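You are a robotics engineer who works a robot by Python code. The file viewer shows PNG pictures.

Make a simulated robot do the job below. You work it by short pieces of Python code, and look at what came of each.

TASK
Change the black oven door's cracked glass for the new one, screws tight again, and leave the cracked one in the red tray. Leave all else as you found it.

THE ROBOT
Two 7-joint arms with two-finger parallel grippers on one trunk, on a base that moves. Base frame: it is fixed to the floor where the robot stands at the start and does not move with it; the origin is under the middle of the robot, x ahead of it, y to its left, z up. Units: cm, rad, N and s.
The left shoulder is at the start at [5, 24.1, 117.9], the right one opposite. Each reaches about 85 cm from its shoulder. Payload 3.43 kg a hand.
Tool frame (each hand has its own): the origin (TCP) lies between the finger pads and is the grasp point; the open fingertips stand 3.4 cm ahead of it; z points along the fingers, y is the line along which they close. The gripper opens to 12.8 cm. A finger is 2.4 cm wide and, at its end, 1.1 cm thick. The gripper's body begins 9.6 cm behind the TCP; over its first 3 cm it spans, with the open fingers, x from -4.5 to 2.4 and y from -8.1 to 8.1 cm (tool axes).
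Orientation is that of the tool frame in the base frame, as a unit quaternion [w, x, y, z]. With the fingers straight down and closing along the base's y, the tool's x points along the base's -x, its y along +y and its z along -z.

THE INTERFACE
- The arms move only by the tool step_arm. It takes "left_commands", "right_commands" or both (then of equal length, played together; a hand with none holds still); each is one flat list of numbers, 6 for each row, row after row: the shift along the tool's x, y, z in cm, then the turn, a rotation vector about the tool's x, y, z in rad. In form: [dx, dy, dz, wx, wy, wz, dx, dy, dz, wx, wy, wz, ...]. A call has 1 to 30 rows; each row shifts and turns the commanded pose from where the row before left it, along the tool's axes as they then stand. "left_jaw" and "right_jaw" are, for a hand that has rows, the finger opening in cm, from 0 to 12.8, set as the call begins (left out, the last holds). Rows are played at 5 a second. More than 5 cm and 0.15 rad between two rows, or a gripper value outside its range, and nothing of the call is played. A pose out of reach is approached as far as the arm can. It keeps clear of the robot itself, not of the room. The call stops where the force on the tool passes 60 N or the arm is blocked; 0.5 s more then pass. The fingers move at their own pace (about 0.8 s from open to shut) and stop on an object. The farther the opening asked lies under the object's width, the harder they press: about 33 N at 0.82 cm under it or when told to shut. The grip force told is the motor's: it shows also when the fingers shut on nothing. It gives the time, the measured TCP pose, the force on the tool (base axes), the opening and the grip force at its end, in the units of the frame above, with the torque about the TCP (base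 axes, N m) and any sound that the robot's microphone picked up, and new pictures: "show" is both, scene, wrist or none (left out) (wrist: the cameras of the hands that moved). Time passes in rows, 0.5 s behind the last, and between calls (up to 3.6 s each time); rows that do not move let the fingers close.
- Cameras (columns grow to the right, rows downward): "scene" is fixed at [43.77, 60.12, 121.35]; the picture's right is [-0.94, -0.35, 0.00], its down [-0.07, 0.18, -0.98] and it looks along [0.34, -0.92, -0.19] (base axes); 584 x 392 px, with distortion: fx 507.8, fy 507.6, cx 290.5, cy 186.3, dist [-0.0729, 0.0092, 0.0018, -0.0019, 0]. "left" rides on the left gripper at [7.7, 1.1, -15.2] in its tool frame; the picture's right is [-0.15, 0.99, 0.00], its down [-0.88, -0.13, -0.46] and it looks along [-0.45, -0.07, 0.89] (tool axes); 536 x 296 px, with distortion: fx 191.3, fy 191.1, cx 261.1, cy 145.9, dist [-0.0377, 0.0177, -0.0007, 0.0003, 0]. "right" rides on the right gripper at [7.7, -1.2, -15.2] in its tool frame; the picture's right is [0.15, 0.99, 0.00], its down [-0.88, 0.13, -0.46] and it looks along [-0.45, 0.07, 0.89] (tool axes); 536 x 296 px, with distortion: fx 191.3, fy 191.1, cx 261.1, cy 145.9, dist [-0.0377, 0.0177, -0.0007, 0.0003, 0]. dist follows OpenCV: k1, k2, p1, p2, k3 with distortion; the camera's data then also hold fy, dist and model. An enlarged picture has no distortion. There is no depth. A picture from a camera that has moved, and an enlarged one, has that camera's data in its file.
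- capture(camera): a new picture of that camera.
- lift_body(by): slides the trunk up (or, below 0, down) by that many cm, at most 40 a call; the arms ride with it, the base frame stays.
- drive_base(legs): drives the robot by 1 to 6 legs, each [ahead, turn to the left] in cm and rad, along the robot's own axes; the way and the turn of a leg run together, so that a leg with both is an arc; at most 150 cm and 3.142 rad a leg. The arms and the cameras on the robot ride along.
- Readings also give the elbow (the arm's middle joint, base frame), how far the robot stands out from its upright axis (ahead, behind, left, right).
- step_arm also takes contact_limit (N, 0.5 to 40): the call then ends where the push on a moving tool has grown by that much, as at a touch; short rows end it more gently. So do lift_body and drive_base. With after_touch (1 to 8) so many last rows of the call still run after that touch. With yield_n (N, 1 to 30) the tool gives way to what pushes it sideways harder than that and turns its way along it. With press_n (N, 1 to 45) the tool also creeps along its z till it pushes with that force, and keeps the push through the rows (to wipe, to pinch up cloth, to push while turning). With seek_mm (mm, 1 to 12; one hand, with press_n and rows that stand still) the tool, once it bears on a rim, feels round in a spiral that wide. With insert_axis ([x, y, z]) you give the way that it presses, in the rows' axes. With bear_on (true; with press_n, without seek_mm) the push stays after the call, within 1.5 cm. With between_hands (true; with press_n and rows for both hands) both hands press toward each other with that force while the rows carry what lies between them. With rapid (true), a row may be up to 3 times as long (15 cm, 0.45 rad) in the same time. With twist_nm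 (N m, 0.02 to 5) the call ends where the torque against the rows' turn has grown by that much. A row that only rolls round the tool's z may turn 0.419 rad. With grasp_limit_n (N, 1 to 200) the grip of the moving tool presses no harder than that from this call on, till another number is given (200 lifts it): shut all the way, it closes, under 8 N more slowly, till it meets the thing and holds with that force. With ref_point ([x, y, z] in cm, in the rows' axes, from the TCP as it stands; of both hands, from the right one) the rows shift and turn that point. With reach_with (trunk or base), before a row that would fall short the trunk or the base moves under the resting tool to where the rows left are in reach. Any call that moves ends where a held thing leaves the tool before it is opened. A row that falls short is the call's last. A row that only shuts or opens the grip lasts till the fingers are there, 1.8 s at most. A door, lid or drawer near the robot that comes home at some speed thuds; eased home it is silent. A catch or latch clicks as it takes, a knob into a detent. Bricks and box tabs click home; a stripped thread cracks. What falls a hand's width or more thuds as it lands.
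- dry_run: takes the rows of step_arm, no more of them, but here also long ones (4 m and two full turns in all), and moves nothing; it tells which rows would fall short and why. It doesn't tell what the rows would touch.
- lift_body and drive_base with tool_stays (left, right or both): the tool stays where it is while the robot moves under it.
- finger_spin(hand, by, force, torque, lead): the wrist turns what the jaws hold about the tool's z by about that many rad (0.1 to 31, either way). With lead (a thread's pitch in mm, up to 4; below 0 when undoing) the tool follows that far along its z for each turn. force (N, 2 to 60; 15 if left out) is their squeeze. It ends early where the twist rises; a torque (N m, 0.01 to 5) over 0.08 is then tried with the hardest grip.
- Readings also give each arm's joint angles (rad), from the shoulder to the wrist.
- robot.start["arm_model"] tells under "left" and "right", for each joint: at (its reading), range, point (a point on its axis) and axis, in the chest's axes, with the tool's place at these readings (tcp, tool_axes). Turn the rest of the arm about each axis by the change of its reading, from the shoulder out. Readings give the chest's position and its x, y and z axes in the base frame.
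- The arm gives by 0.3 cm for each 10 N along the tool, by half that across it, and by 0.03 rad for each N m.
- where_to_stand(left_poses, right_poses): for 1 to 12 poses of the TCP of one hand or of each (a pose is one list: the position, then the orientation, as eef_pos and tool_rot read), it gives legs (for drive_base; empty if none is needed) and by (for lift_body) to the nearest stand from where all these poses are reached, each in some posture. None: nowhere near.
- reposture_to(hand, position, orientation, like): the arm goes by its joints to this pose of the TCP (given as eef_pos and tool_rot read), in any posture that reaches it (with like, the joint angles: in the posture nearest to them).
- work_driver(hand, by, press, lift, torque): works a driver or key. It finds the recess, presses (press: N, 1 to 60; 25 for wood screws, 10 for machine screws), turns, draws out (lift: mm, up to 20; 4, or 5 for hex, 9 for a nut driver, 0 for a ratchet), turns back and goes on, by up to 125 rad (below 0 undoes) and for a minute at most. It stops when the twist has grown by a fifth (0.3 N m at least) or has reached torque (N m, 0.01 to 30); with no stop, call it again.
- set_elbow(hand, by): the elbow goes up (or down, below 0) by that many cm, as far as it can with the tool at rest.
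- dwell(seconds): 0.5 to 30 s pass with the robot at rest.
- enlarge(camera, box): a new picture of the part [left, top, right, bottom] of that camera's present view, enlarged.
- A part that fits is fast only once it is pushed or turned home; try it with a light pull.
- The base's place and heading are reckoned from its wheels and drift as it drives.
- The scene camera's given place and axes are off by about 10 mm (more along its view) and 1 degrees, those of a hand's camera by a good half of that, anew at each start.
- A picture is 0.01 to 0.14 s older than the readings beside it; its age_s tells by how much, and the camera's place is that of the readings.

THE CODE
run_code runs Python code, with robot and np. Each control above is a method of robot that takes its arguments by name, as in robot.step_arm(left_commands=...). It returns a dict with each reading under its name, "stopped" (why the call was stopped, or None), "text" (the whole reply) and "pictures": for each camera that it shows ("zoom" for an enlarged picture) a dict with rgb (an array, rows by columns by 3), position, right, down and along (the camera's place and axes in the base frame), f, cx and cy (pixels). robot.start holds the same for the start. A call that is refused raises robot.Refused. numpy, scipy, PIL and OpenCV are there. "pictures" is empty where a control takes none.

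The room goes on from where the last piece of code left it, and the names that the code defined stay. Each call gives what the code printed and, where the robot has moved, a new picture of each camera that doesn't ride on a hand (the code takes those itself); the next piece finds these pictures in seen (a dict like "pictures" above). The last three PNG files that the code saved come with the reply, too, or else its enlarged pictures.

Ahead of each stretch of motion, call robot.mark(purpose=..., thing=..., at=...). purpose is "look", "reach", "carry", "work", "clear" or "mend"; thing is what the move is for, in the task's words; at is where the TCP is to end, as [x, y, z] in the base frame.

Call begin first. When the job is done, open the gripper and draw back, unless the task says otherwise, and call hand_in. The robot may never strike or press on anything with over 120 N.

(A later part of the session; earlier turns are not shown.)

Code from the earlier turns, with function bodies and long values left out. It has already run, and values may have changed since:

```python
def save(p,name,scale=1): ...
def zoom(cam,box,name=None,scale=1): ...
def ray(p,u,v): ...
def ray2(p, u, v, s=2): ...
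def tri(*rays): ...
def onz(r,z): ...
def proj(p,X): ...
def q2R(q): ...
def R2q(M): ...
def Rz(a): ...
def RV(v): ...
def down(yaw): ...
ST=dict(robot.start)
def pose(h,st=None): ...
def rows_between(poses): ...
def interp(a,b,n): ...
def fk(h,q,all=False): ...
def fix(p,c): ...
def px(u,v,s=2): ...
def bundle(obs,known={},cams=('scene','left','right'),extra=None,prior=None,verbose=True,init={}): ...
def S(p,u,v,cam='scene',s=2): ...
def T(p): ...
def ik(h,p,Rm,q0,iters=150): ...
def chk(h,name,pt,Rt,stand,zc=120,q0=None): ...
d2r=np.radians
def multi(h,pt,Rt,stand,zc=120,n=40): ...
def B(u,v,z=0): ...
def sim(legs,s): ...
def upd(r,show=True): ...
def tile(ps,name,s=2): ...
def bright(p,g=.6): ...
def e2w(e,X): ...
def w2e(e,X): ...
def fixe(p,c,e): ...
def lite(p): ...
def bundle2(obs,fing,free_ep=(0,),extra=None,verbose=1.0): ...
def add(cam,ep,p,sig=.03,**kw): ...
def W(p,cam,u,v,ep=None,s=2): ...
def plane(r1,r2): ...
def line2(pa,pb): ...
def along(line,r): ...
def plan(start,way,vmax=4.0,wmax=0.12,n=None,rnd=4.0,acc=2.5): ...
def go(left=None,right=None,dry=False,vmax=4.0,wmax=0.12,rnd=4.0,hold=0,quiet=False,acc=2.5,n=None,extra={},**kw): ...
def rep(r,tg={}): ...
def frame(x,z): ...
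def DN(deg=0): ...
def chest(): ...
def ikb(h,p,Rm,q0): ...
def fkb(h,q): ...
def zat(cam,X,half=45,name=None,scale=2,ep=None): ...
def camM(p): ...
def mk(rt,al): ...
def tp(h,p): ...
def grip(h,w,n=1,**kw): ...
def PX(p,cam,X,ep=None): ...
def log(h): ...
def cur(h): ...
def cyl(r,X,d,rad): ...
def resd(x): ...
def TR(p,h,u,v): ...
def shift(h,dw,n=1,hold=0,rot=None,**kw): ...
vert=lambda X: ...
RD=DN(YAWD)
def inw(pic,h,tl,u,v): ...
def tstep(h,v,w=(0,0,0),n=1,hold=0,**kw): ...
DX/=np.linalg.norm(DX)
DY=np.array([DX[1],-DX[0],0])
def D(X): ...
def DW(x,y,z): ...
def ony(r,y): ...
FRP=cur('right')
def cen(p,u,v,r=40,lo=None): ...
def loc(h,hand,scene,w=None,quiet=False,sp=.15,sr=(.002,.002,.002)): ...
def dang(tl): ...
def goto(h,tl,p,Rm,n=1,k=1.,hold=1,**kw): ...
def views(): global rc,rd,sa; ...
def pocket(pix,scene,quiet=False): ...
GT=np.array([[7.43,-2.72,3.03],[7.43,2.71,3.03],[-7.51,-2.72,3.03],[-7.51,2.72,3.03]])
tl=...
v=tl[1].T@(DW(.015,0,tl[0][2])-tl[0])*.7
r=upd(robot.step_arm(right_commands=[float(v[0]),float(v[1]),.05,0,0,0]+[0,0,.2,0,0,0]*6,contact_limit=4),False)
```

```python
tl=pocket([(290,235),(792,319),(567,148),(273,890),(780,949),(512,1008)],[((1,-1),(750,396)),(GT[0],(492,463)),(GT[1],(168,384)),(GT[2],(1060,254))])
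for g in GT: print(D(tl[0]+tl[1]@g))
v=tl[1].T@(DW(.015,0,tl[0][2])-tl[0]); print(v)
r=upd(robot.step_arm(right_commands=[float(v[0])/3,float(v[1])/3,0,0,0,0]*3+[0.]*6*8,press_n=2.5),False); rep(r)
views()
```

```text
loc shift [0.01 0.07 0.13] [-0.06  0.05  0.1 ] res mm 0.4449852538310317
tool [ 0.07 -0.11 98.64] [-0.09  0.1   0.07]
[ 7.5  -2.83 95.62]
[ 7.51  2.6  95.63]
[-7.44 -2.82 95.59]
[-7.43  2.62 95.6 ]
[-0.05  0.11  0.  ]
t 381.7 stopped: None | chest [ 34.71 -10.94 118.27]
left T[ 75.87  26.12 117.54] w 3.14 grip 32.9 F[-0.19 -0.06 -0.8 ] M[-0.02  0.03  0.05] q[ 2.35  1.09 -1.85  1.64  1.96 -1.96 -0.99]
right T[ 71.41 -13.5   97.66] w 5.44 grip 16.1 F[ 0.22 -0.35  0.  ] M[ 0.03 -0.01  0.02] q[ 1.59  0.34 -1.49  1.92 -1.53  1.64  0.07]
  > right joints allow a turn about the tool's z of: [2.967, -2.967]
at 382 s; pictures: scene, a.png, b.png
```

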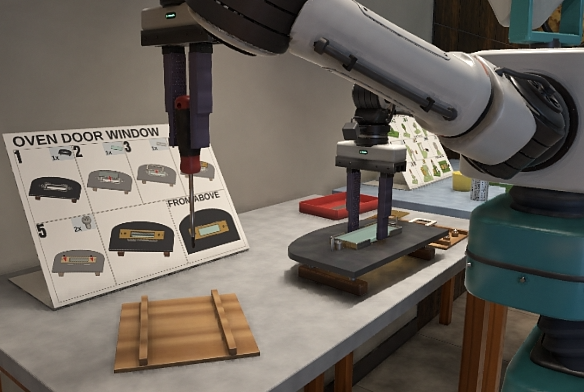

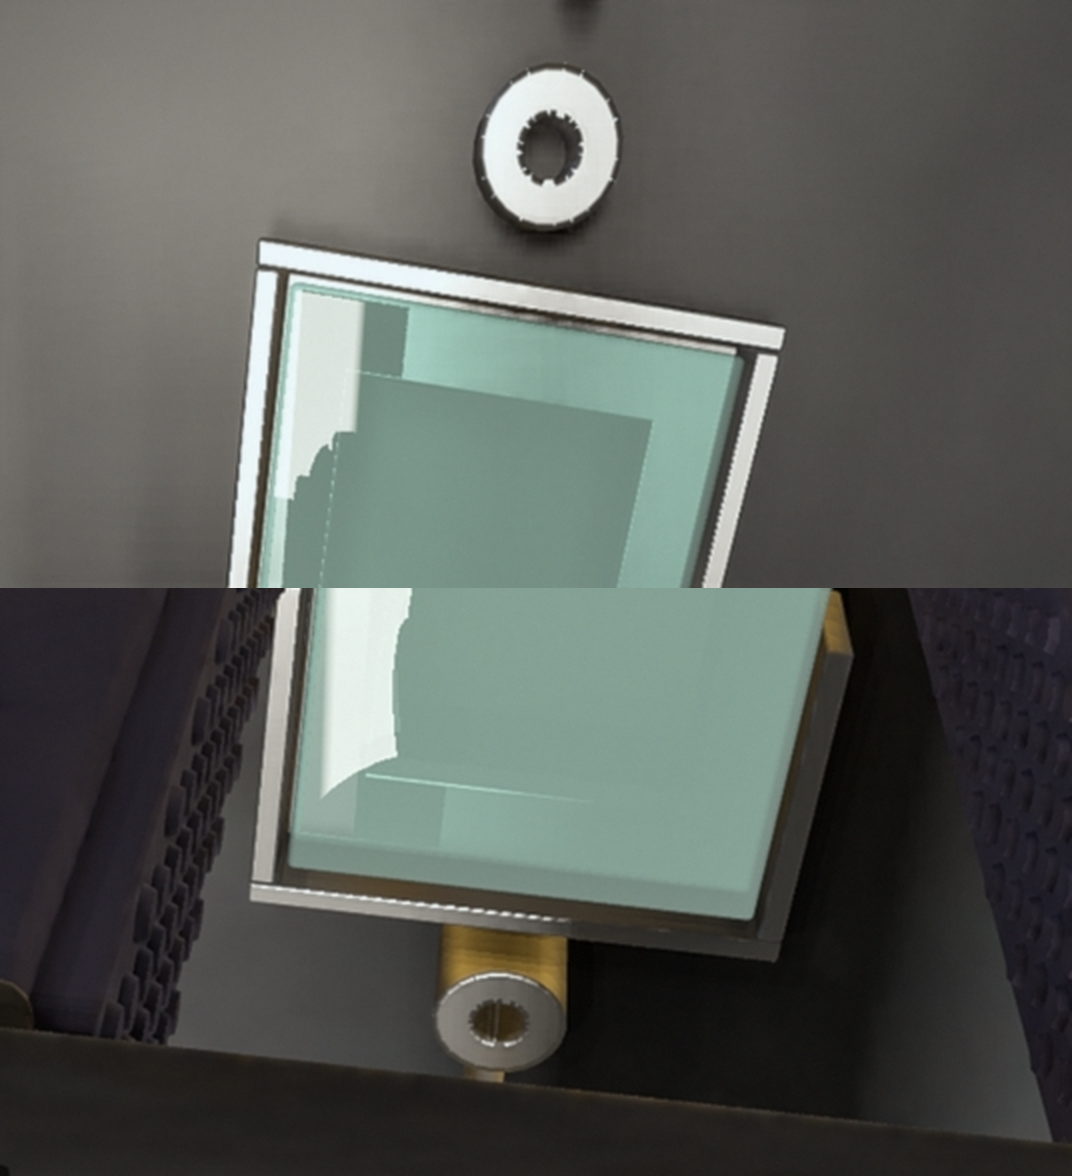

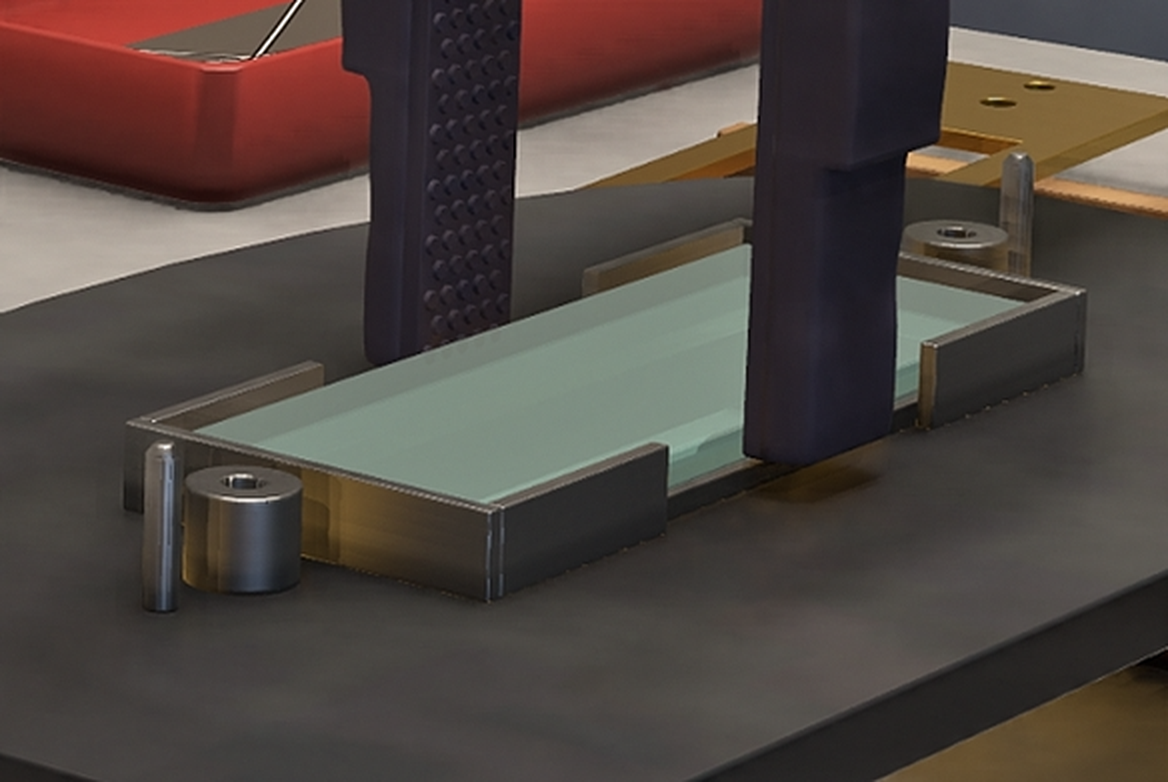

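```python
grip('right',7.0)
a=cur('right'); tg=FRP[0]+B(0,-.1,1.1)
robot.mark(purpose='reach',thing='metal frame',at=[float(x) for x in FRP[0]])
go(right=[(a[0]+[0,0,5],a[1]),(tg+[0,0,7.5],FRP[1]),(tg,FRP[1])],hold=1,rnd=3)
FC=FRP[0]-[0,0,2.9]
rc=zat('right',FC+B(0,7.4,0),70); rd=zat('right',FC-B(0,7.4,0),50); tile([rc,rd],'a.png')
sa=zat('scene',FC+[0,0,1],44,'b.png'); sb=zoom('scene',[320,205,408,264],'c.png',2)
```

```text
t 382.2 stopped: None | chest [ 34.71 -10.94 118.26]
left T[ 75.88  26.13 117.53] w 3.14 grip 32.7 F[ 0.82 -0.26 -1.1 ] M[ 0.02 -0.   -0.02] q[ 2.35  1.09 -1.85  1.64  1.96 -1.96 -0.99]
right T[ 71.42 -13.5   97.66] w 6.96 grip 0.0 F[0.45 0.88 0.3 ] M[-0.01 -0.01  0.  ] q[ 1.59  0.34 -1.49  1.91 -1.53  1.64  0.07]
  > right joints allow a turn about the tool's z of: [2.967, -2.967]
t 385.1 stopped: None | chest [ 34.86 -10.83 118.59]
left T[ 75.87  26.12 117.54] w 3.14 grip 32.7 F[ 0.29  0.09 -0.6 ] M[ 0.01 -0.01 -0.02] q[ 2.35  1.09 -1.85  1.64  1.96 -1.95 -0.99]
right T[ 74.17 -40.99  94.34] w 6.96 grip 0.0 F[ 0.82 -0.58  0.3 ] M[ 0.01 -0.02 -0.02] q[ 1.42  1.17 -1.41  2.06 -1.61  1.61 -0.69] err [-0.2  -0.06  0.13] [-0.09  0.12 -0.17] deg
  > right joints allow a turn about the tool's z of: [3.665, -2.269]
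at 385 s; pictures: scene, a.png, b.png, c.png
```

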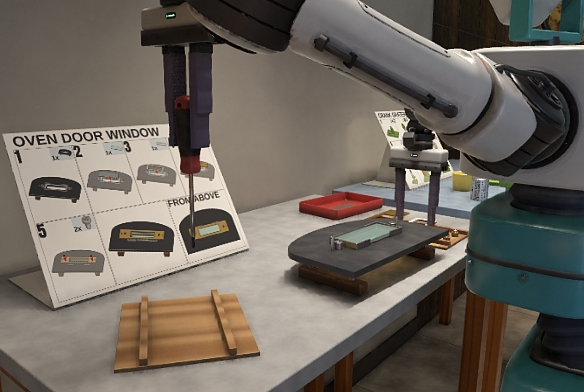

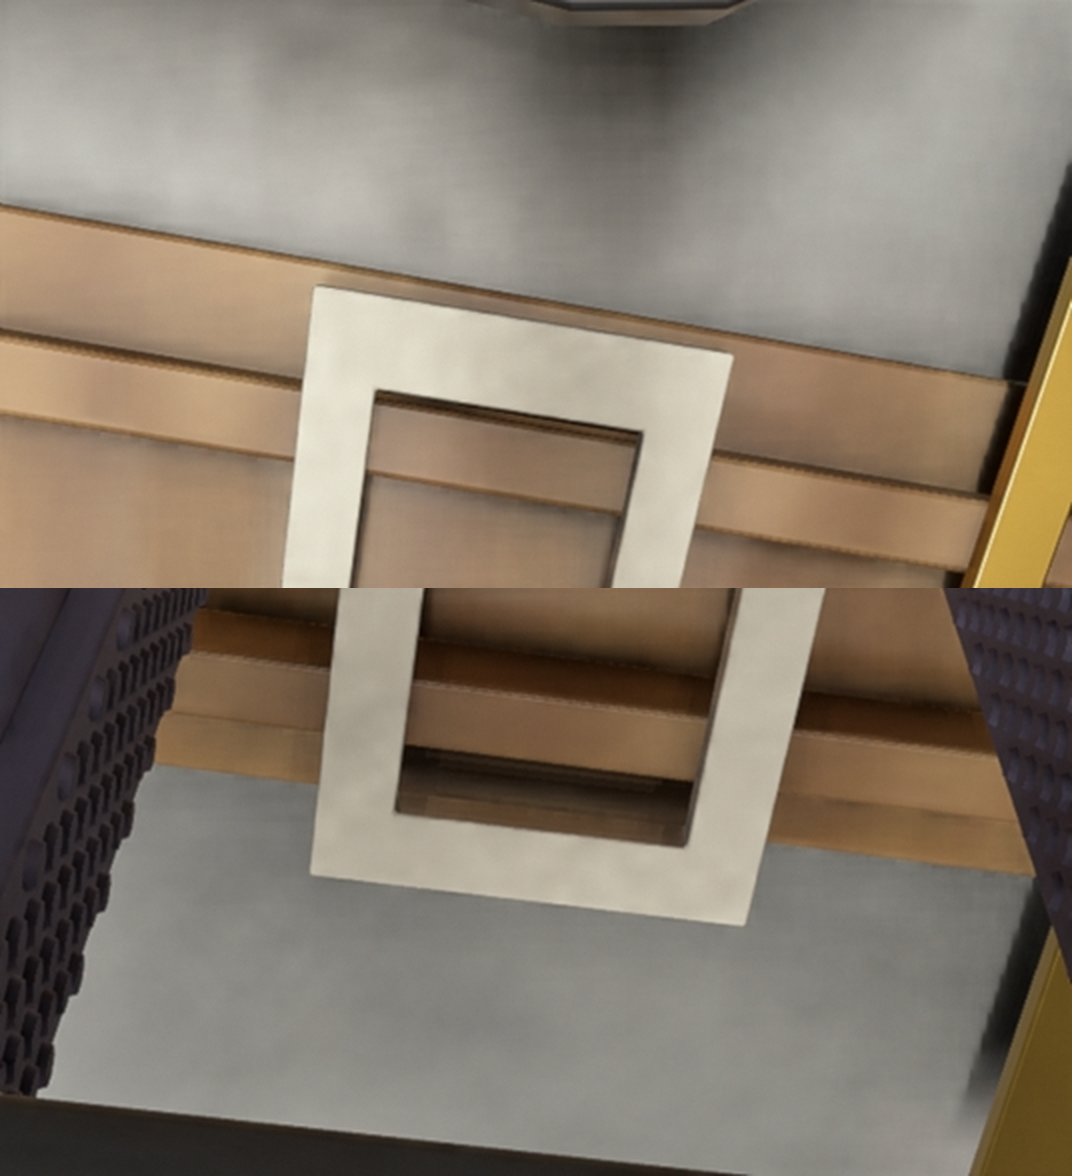

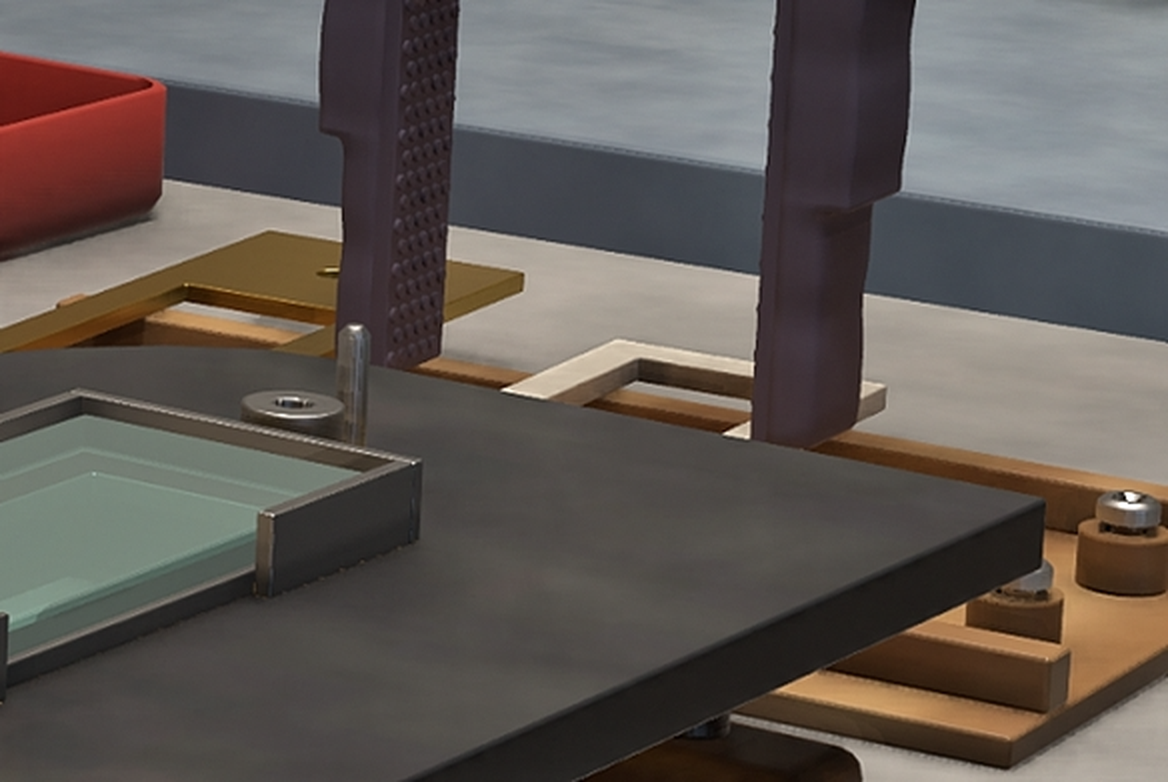

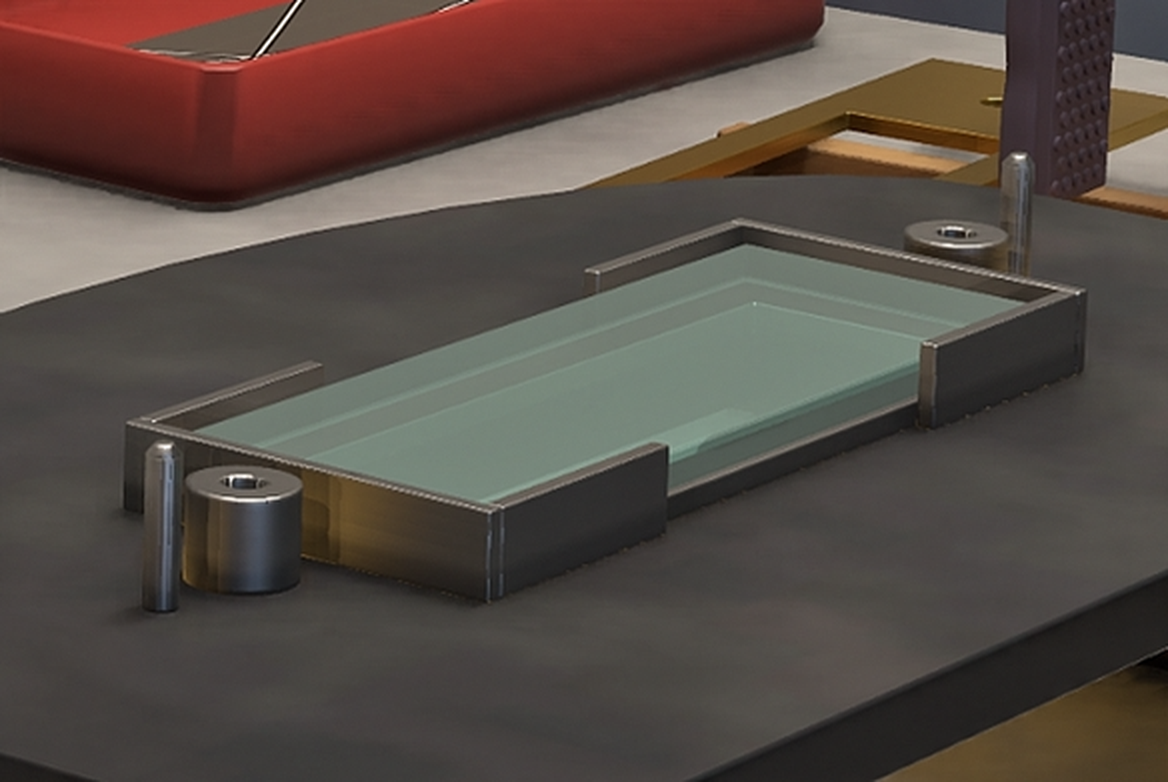

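```python
def rect(pix,zs):
    for z in zs:
        q=np.array([onz(TR(p,'right',*uv),z) for p,uv in pix]); print(z,q.mean(0),'len %.2f w %.2f %.2f yaw %.2f'%(np.linalg.norm(q[0]-q[2]),np.linalg.norm(q[0]-q[1]),np.linalg.norm(q[2]-q[3]),np.degrees(np.arctan2(*(q[0]+q[1]-q[2]-q[3])[[1,0]]))))
    return q
FPX=[(rc,(314,286)),(rc,(733,355)),(rd,(310,286)),(rd,(745,337))]
rect(FPX,(4.0,4.1,4.2,4.3))
c3,e3=tri(W(rd,'right',310,286),W(sa,'scene',886,383)); c4,e4=tri(W(rd,'right',745,337),W(sa,'scene',618,339)); print(T(c3),e3,T(c4),e4)
tl=loc('right',[(rd,c3,(310,286)),(rd,c4,(745,337))],[(sa,(-1,1),(439,357))]); print(T(tl[0]),tl[1].T@(c3-tl[0]),tl[1].T@(c4-tl[0]))
```

```text
4.0 [-0.    0.16  4.  ] len 14.71 w 5.35 5.37 yaw 0.01
4.1 [-0.05  0.17  4.1 ] len 14.79 w 5.38 5.40 yaw 0.01
4.2 [-0.09  0.18  4.2 ] len 14.86 w 5.41 5.43 yaw 0.01
4.3 [-0.13  0.19  4.3 ] len 14.94 w 5.44 5.46 yaw 0.01
[ 71.69 -48.51  90.22] [0.06 0.06] [ 77.14 -48.56  90.15] [0.07 0.07]
loc shift [ 0.1  -0.03 -0.05] [-0.09  0.06 -0.09] res mm 0.8332413461359305
[ 74.26 -41.04  94.34] [-7.48 -2.56  4.12] [-7.52  2.89  4.19]
at 385 s; pictures: none, as the robot has not moved
```

```python
tstep('right',[-.06,.15,1.18],n=2)
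grip('right',0,grasp_limit_n=16)
rc=zat('right',FC+B(0,7.4,0),70); rd=zat('right',FC-B(0,7.4,0),50); tile([rc,rd],'c.png'); fr_pics=(rc,rd)
a=cur('right'); tg=DW(0,0,99.05)+B(0,-.1,0)
robot.mark(purpose='carry',thing='metal frame',at=[float(x) for x in DW(0,0,98.25)])
if ST['right_width']>5.2:
    go(right=[(a[0]+[0,0,8.5],a[1]),(tg+B(0,-1,3),RD),(tg,RD)],hold=1,rnd=2.5,vmax=3.6)
    views()
```

```text
t 385.9 stopped: None | chest [ 34.84 -10.9  117.97]
left T[ 75.9   26.11 117.54] w 3.14 grip 32.8 F[ 0.15 -0.48 -0.6 ] M[ 0.01  0.01 -0.02] q[ 2.35  1.08 -1.84  1.63  1.97 -1.96 -0.99]
right T[ 74.48 -40.91  92.97] w 6.96 grip 0.0 F[-0.57 -0.19 -0.2 ] M[-0.02 -0.01 -0.01] q[ 1.4   1.16 -1.42  2.04 -1.63  1.6  -0.7 ]
  > right joints allow a turn about the tool's z of: [3.665, -2.269]
t 387.5 stopped: None | chest [ 34.83 -10.89 117.97]
left T[ 75.88  26.13 117.54] w 3.14 grip 33.2 F[-0.   -0.32 -1.5 ] M[ 0.01  0.01 -0.02] q[ 2.35  1.08 -1.84  1.63  1.97 -1.96 -0.99]
right T[ 74.47 -40.91  92.97] w 5.42 grip 14.1 F[-0.57  0.13  1.1 ] M[0.03 0.03 0.  ] q[ 1.4   1.16 -1.42  2.04 -1.63  1.6  -0.7 ]
  > right joints allow a turn about the tool's z of: [3.665, -2.269]
t 390.6 stopped: None | chest [ 34.74 -10.91 117.92]
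left T[ 75.88  26.13 117.54] w 3.14 grip 32.8 F[ 0.32  0.31 -0.5 ] M[-0.01 -0.01 -0.01] q[ 2.35  1.08 -1.84  1.62  1.97 -1.97 -0.99]
right T[ 71.51 -13.61  98.9 ] w 5.42 grip 14.3 F[-0.19  0.57 -0.3 ] M[-0.01  0.01  0.  ] q[ 1.58  0.33 -1.44  1.9  -1.51  1.7   0.06] err [ 0.02 -0.09 -0.15] [-0.02  0.16 -0.03] deg
  > right joints allow a turn about the tool's z of: [2.967, -2.967]
at 391 s; pictures: scene, c.png, a.png, b.png
```

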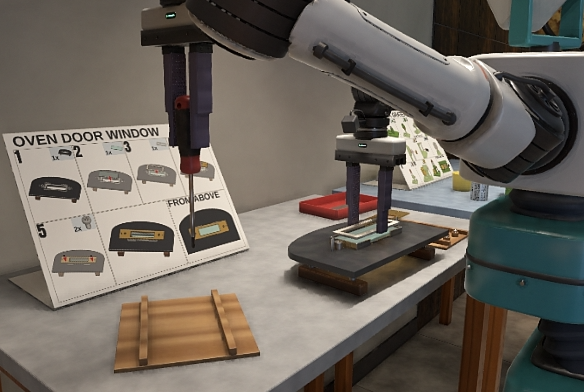

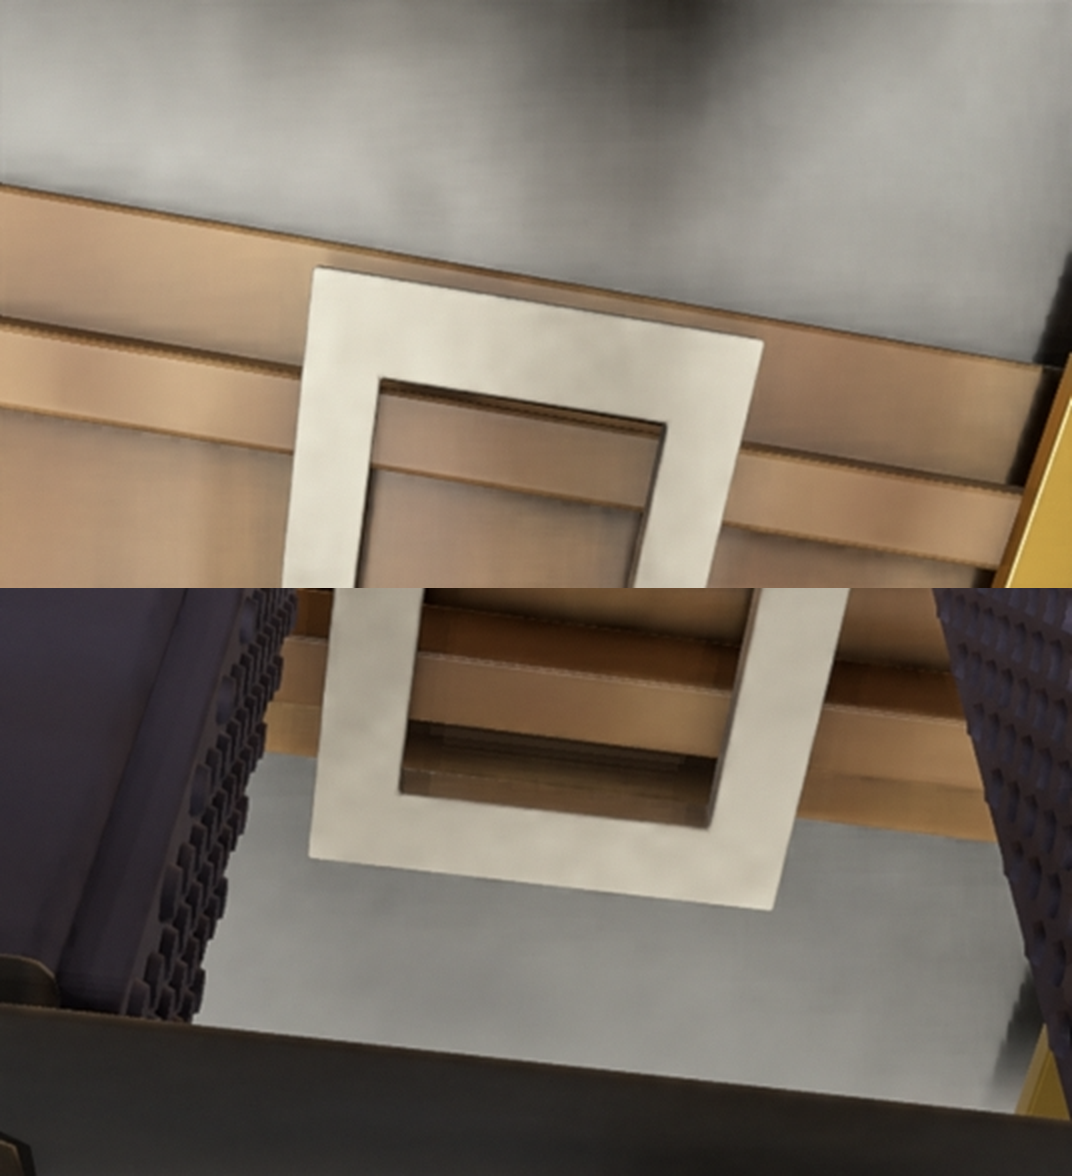

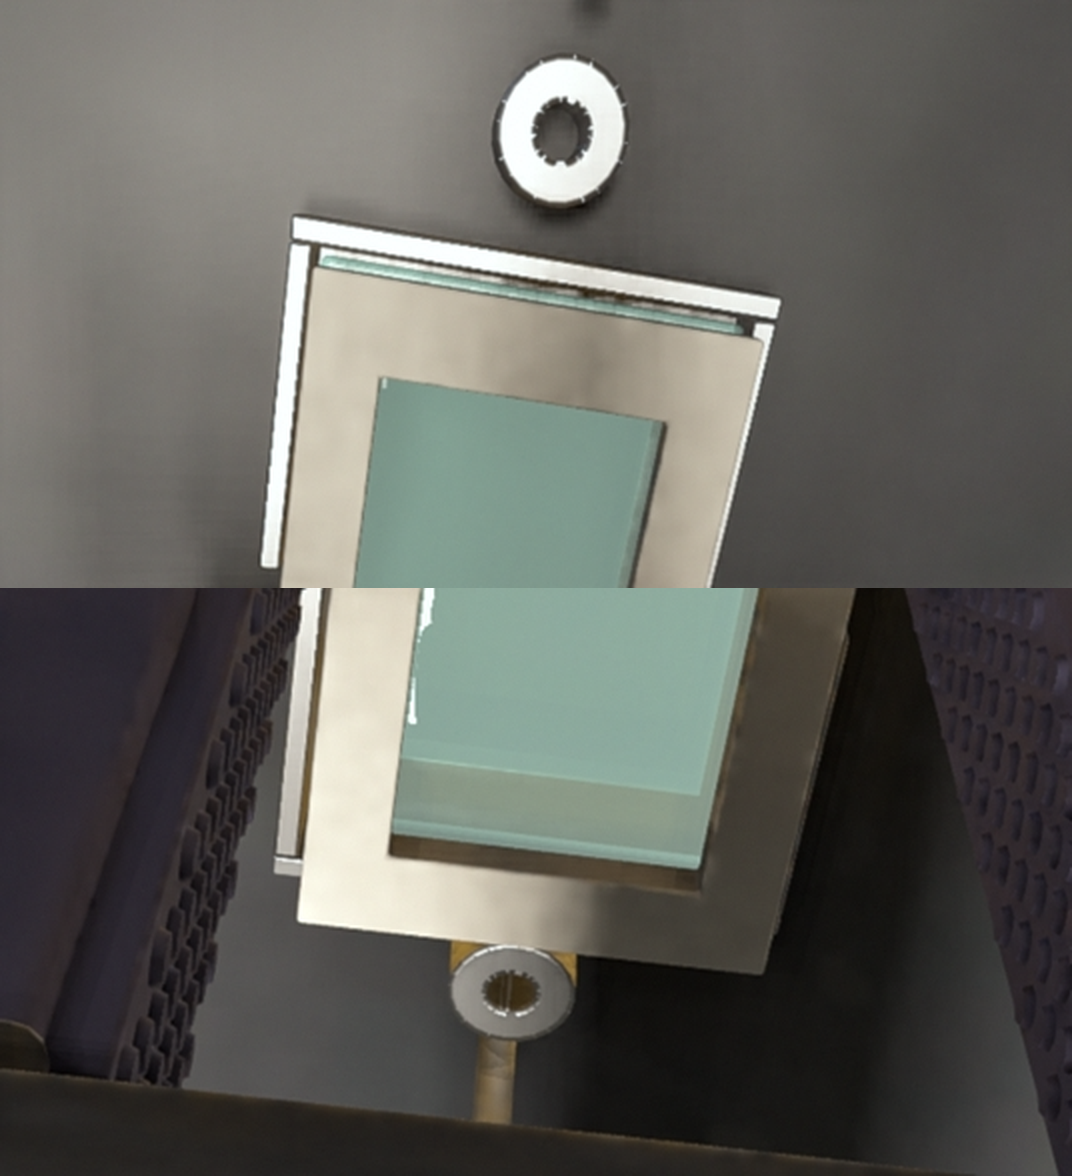

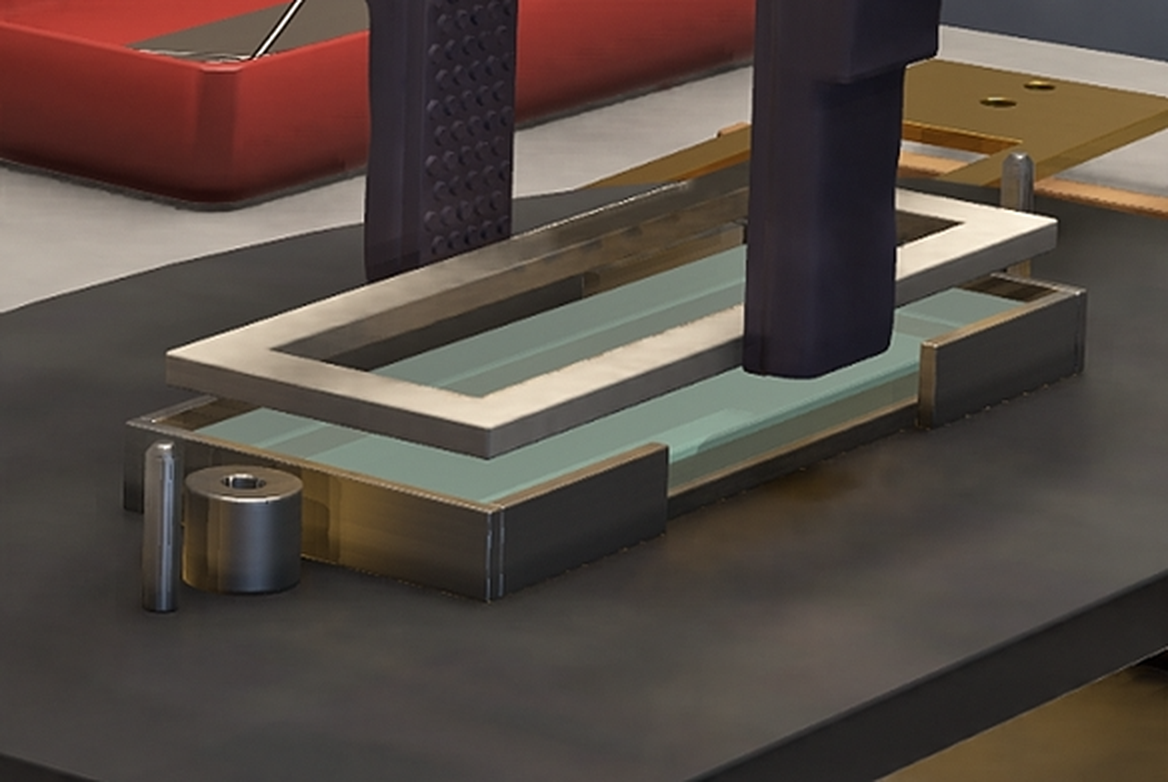

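```python
q=rect([(rc,(314,266)),(rc,(763,340)),(rd,(297,921-588)),(rd,(763,975-588))],(2.9,3.0,2.95)); FT=q
tl=pocket([(293,214),(781,299),(562,131),(274,872),(-1,0),(511,992)],[((1,-1),(742,371)),(FT[0],(490,428)),(FT[1],(167,354)),(FT[2],(1057,220))])
for g in FT: print(D(tl[0]+tl[1]@g))
print('thick',along(vert(tl[0]+tl[1]@FT[0]),W(sa,'scene',489,459))[0][2]-along(vert(tl[0]+tl[1]@FT[0]),W(sa,'scene',490,428))[0][2])
```

```text
2.9 [-0.14 -0.    2.9 ] len 14.92 w 5.41 5.46 yaw -0.01
3.0 [-0.18  0.01  3.  ] len 15.01 w 5.44 5.49 yaw -0.01
2.95 [-0.16  0.    2.95] len 14.96 w 5.43 5.48 yaw -0.01
loc shift [0.05 0.02 0.09] [-0.07  0.03  0.17] res mm 0.39278356547178817
tool [ 0.01  0.07 98.98] [ 0.2  -0.14  0.2 ]
[ 7.32 -2.67 96.02]
[ 7.33  2.75 96.  ]
[-7.65 -2.65 96.06]
[-7.62  2.83 96.04]
thick -0.4346340481482116
at 391 s; pictures: none, as the robot has not moved
```

```python
v=tl[1].T@(DX*.125-DY*.06); w=tl[1].T@np.array([0,0,-d2r(.15)])
r=upd(robot.step_arm(right_commands=[float(v[0]),float(v[1]),.3]+[float(x) for x in w]+[0,0,.2,0,0,0]*4,contact_limit=3),False); rep(r)
views()
```

```text
t 392.1 stopped: stopped in row 5 (right hand): the force on the tool changed by as much as was asked; the commanded pose now lies on the row's line, as far along as the tool got | chest [ 34.73 -10.91 117.92]
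left T[ 75.86  26.13 117.53] w 3.14 grip 32.8 F[ 0.54  0.28 -0.4 ] M[ 0.01 -0.04 -0.02] q[ 2.35  1.08 -1.84  1.62  1.97 -1.97 -0.99]
right T[ 71.47 -13.44  98.36] w 5.42 grip 14.6 F[-0.48 -0.15  0.3 ] M[ 0.08 -0.03 -0.02] q[ 1.57  0.33 -1.44  1.9  -1.52  1.69  0.06]
  > right joints allow a turn about the tool's z of: [2.967, -2.967]
  > stopped in row 5 (right hand): the force on the tool changed by as much as was asked; the commanded pose now lies on the row's line, as far along as the tool got
at 392 s; pictures: scene, a.png, b.png
```

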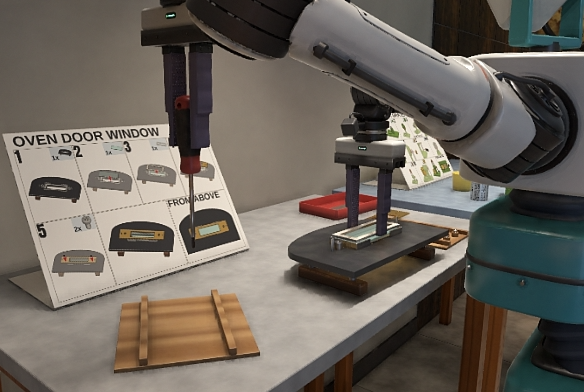

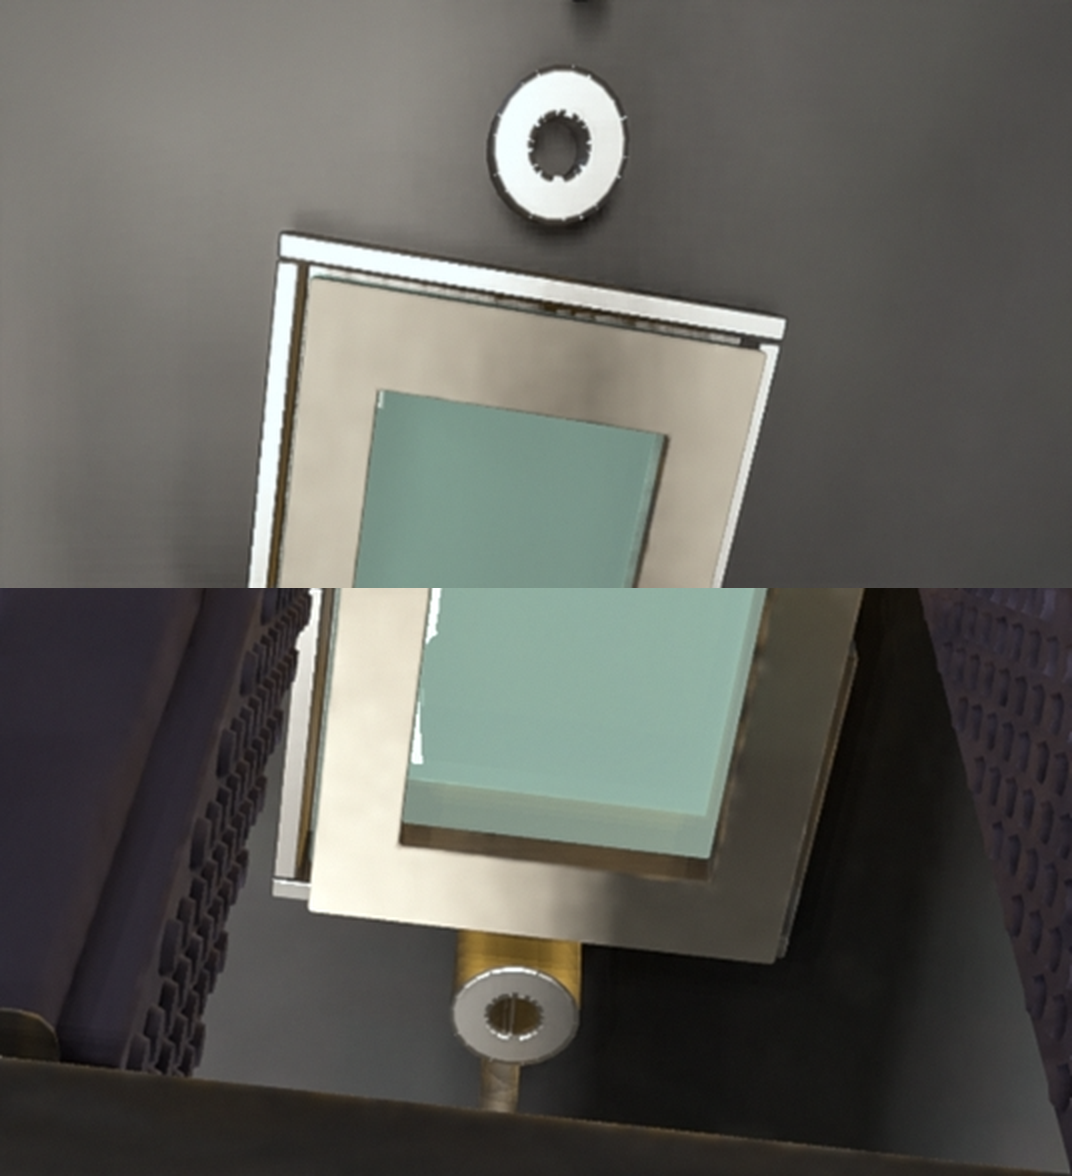

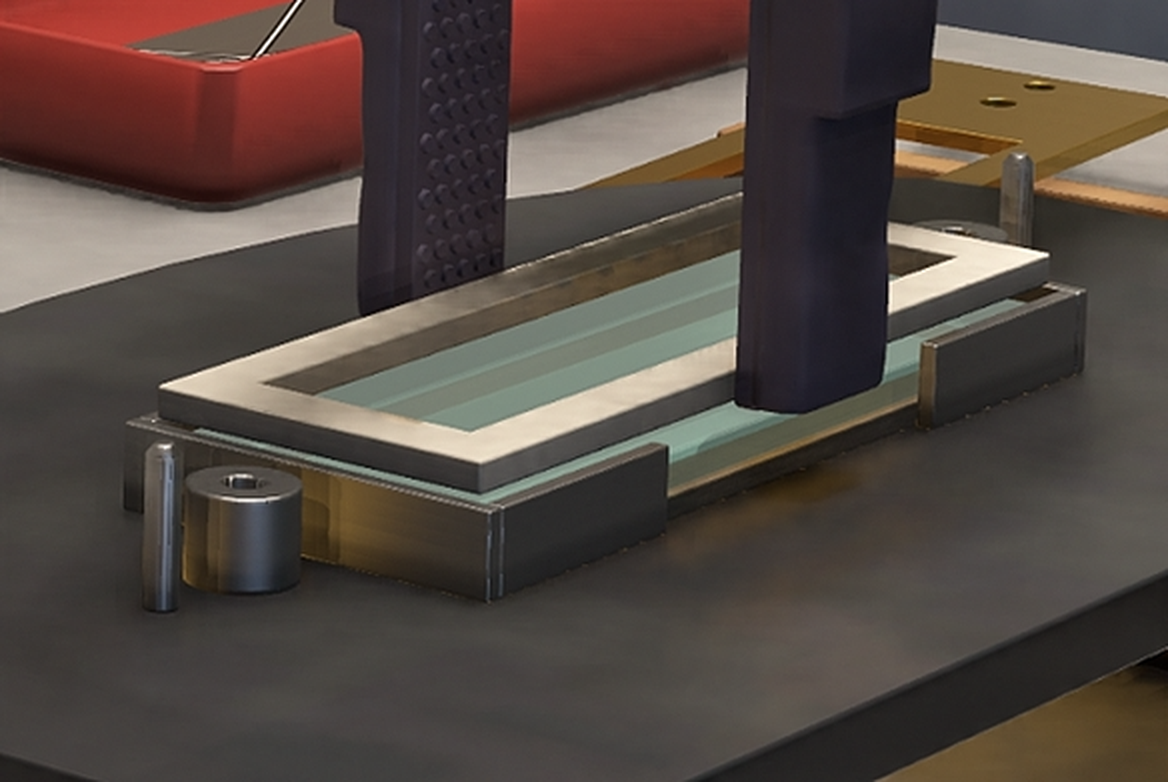

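```python
tl=pocket([(280,231),(787,318),(559,146),(272,895),(-1,0),(515,1016)],[((1,-1),(734,404)),(FT[0],(481,463)),(FT[1],(159,387)),(FT[2],(1050,255))])
cs=np.array([D(tl[0]+tl[1]@g) for g in FT]); print(cs); c=cs.mean(0); yaw=np.arctan2(*(cs[0]+cs[1]-cs[2]-cs[3])[[1,0]])
v=tl[1].T@(DX*(-.03-c[0])-DY*c[1]); w=tl[1].T@np.array([0,0,yaw]); print(v,np.degrees(w))
r=upd(robot.step_arm(right_commands=[float(v[0])/3,float(v[1])/3,0,0,0,float(w[2])/3]*3+[0.]*6*6,press_n=2.5),False); rep(r)
views()
```

```text
loc shift [0.08 0.07 0.03] [-0.03  0.02  0.15] res mm 0.26429739254799267
tool [ 0.08  0.13 98.48] [0.18 0.01 0.15]
[[ 7.4  -2.61 95.54]
 [ 7.41  2.81 95.52]
 [-7.57 -2.6  95.53]
 [-7.55  2.88 95.52]]
[ 0.05 -0.12  0.  ] [-0.    0.    0.16]
t 394.1 stopped: None | chest [ 34.74 -10.9  117.92]
left T[ 75.87  26.13 117.53] w 3.14 grip 32.7 F[-0.69  0.83  0.  ] M[-0.04 -0.01  0.01] q[ 2.35  1.08 -1.84  1.62  1.97 -1.97 -0.99]
right T[ 71.42 -13.45  98.34] w 5.42 grip 14.2 F[0.54 0.28 1.5 ] M[ 0.02 -0.08  0.05] q[ 1.57  0.33 -1.44  1.9  -1.52  1.69  0.07]
  > right joints allow a turn about the tool's z of: [2.967, -2.967]
at 394 s; pictures: scene, a.png, b.png
```

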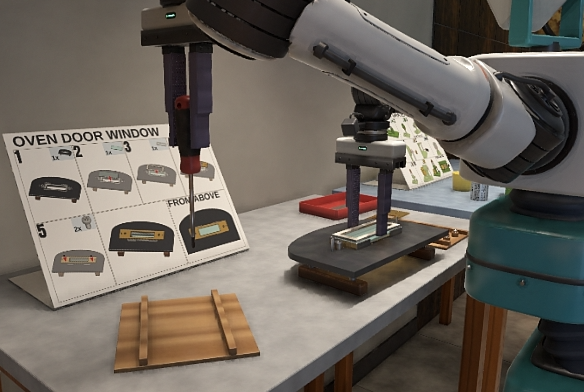

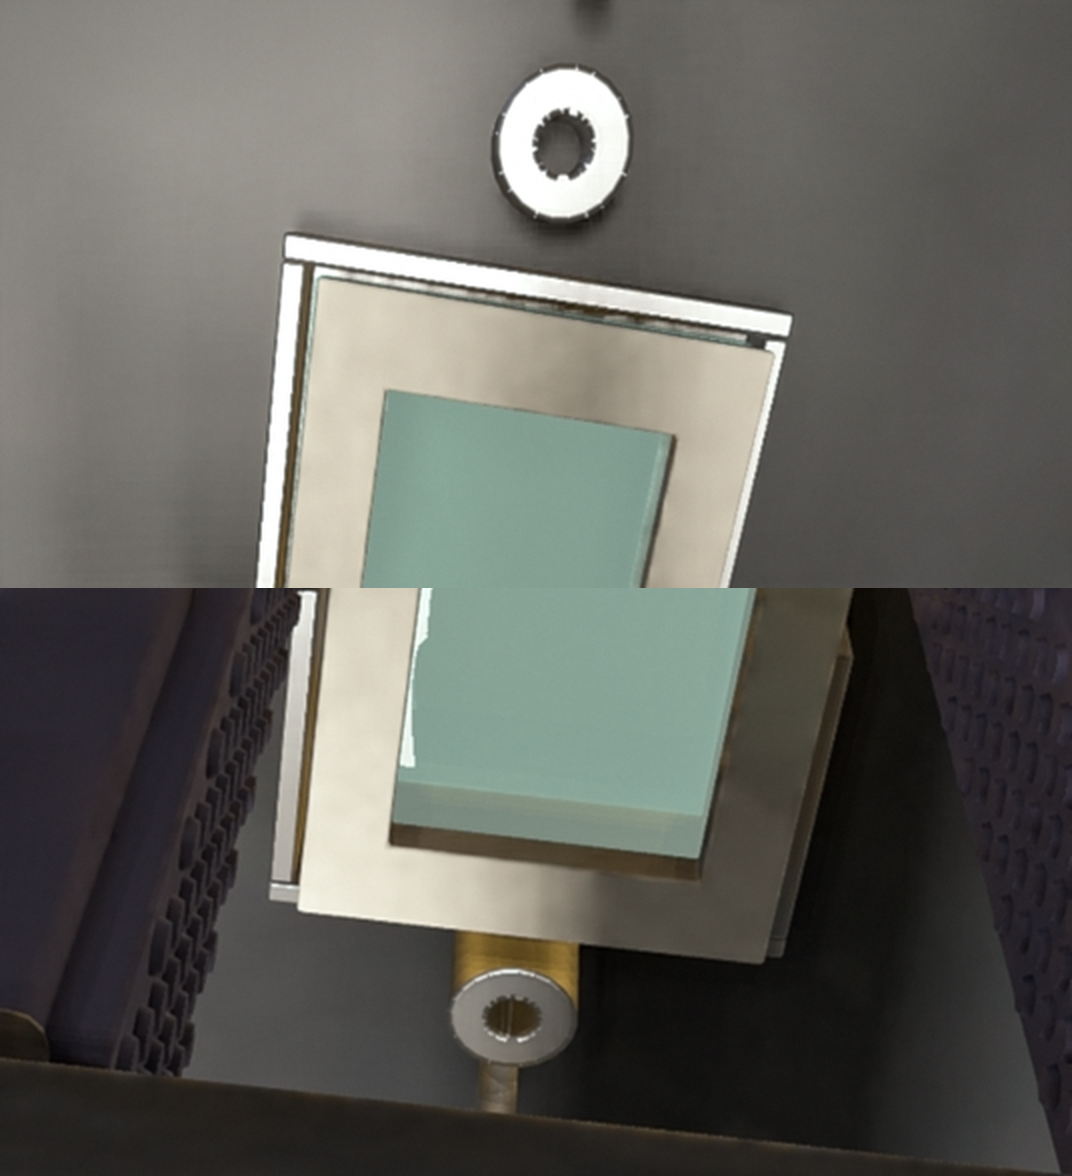

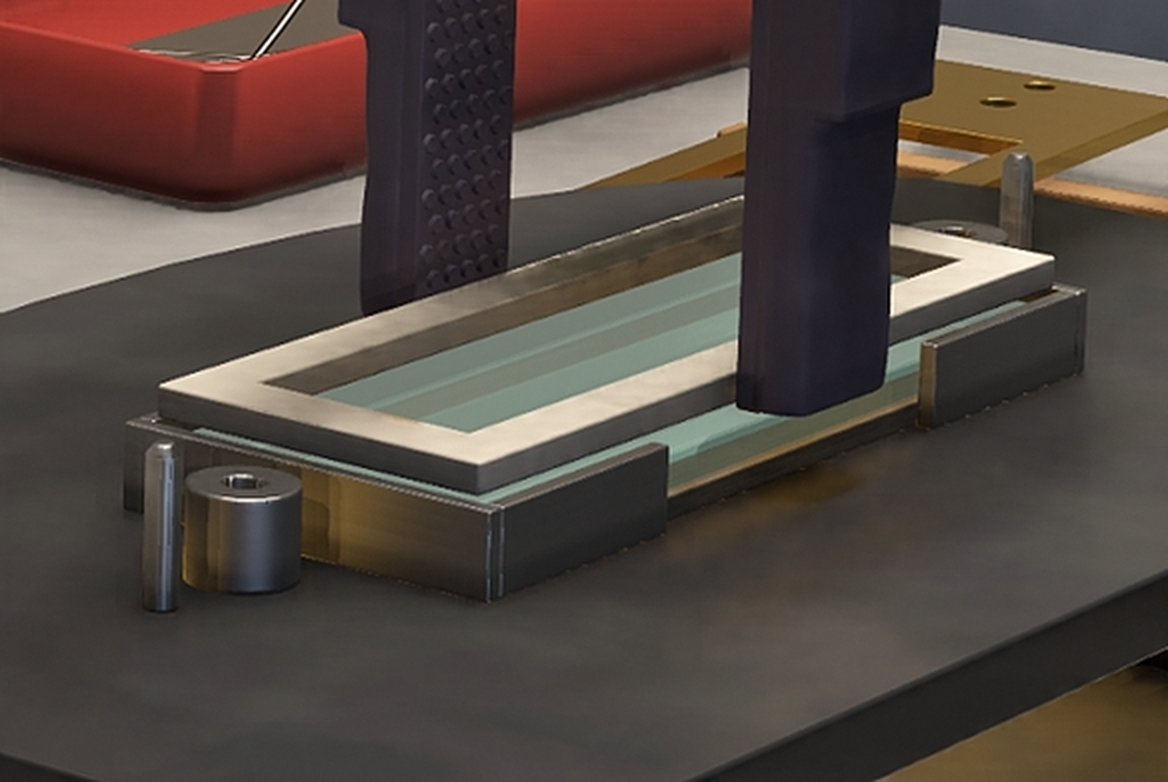

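```python
tl=pocket([(285,233),(793,315),(564,145),(269,899),(782,958),(512,1017)],[((1,-1),(736,407)),(FT[0],(480,464)),(FT[1],(159,387)),(FT[2],(1055,257))])
cs=np.array([D(tl[0]+tl[1]@g) for g in FT]); print(cs); c=cs.mean(0); yaw=np.arctan2(*(cs[0]+cs[1]-cs[2]-cs[3])[[1,0]])
v=tl[1].T@(DX*(-.03-c[0])-DY*(c[1]+.01)); w=tl[1].T@np.array([0,0,yaw]); print(v,np.degrees(w))
r=upd(robot.step_arm(right_commands=[float(v[0])/3,float(v[1])/3,0,0,0,float(w[2])/3]*3+[0.]*6*6,press_n=1.8),False); rep(r)
views()
```

```text
loc shift [0.09 0.08 0.03] [-0.02  0.07  0.16] res mm 0.4397771494140853
tool [ 0.07  0.08 98.46] [ 0.04  0.05 -0.27]
[[ 7.41 -2.59 95.52]
 [ 7.38  2.83 95.51]
 [-7.55 -2.69 95.5 ]
 [-7.57  2.79 95.5 ]]
[ 0.05 -0.1   0.  ] [ 0.   -0.   -0.26]
t 396.1 stopped: None | chest [ 34.73 -10.91 117.92]
left T[ 75.87  26.12 117.54] w 3.14 grip 33.1 F[ 0.04  0.54 -1.3 ] M[ 0.04 -0.08  0.03] q[ 2.35  1.08 -1.84  1.62  1.97 -1.97 -0.99]
right T[ 71.46 -13.25  98.17] w 5.42 grip 14.6 F[-0.7  -0.12  1.3 ] M[-0.02 -0.04  0.  ] q[ 1.57  0.33 -1.45  1.9  -1.53  1.69  0.07]
  > right joints allow a turn about the tool's z of: [2.967, -2.967]
at 396 s; pictures: scene, a.png, b.png
```

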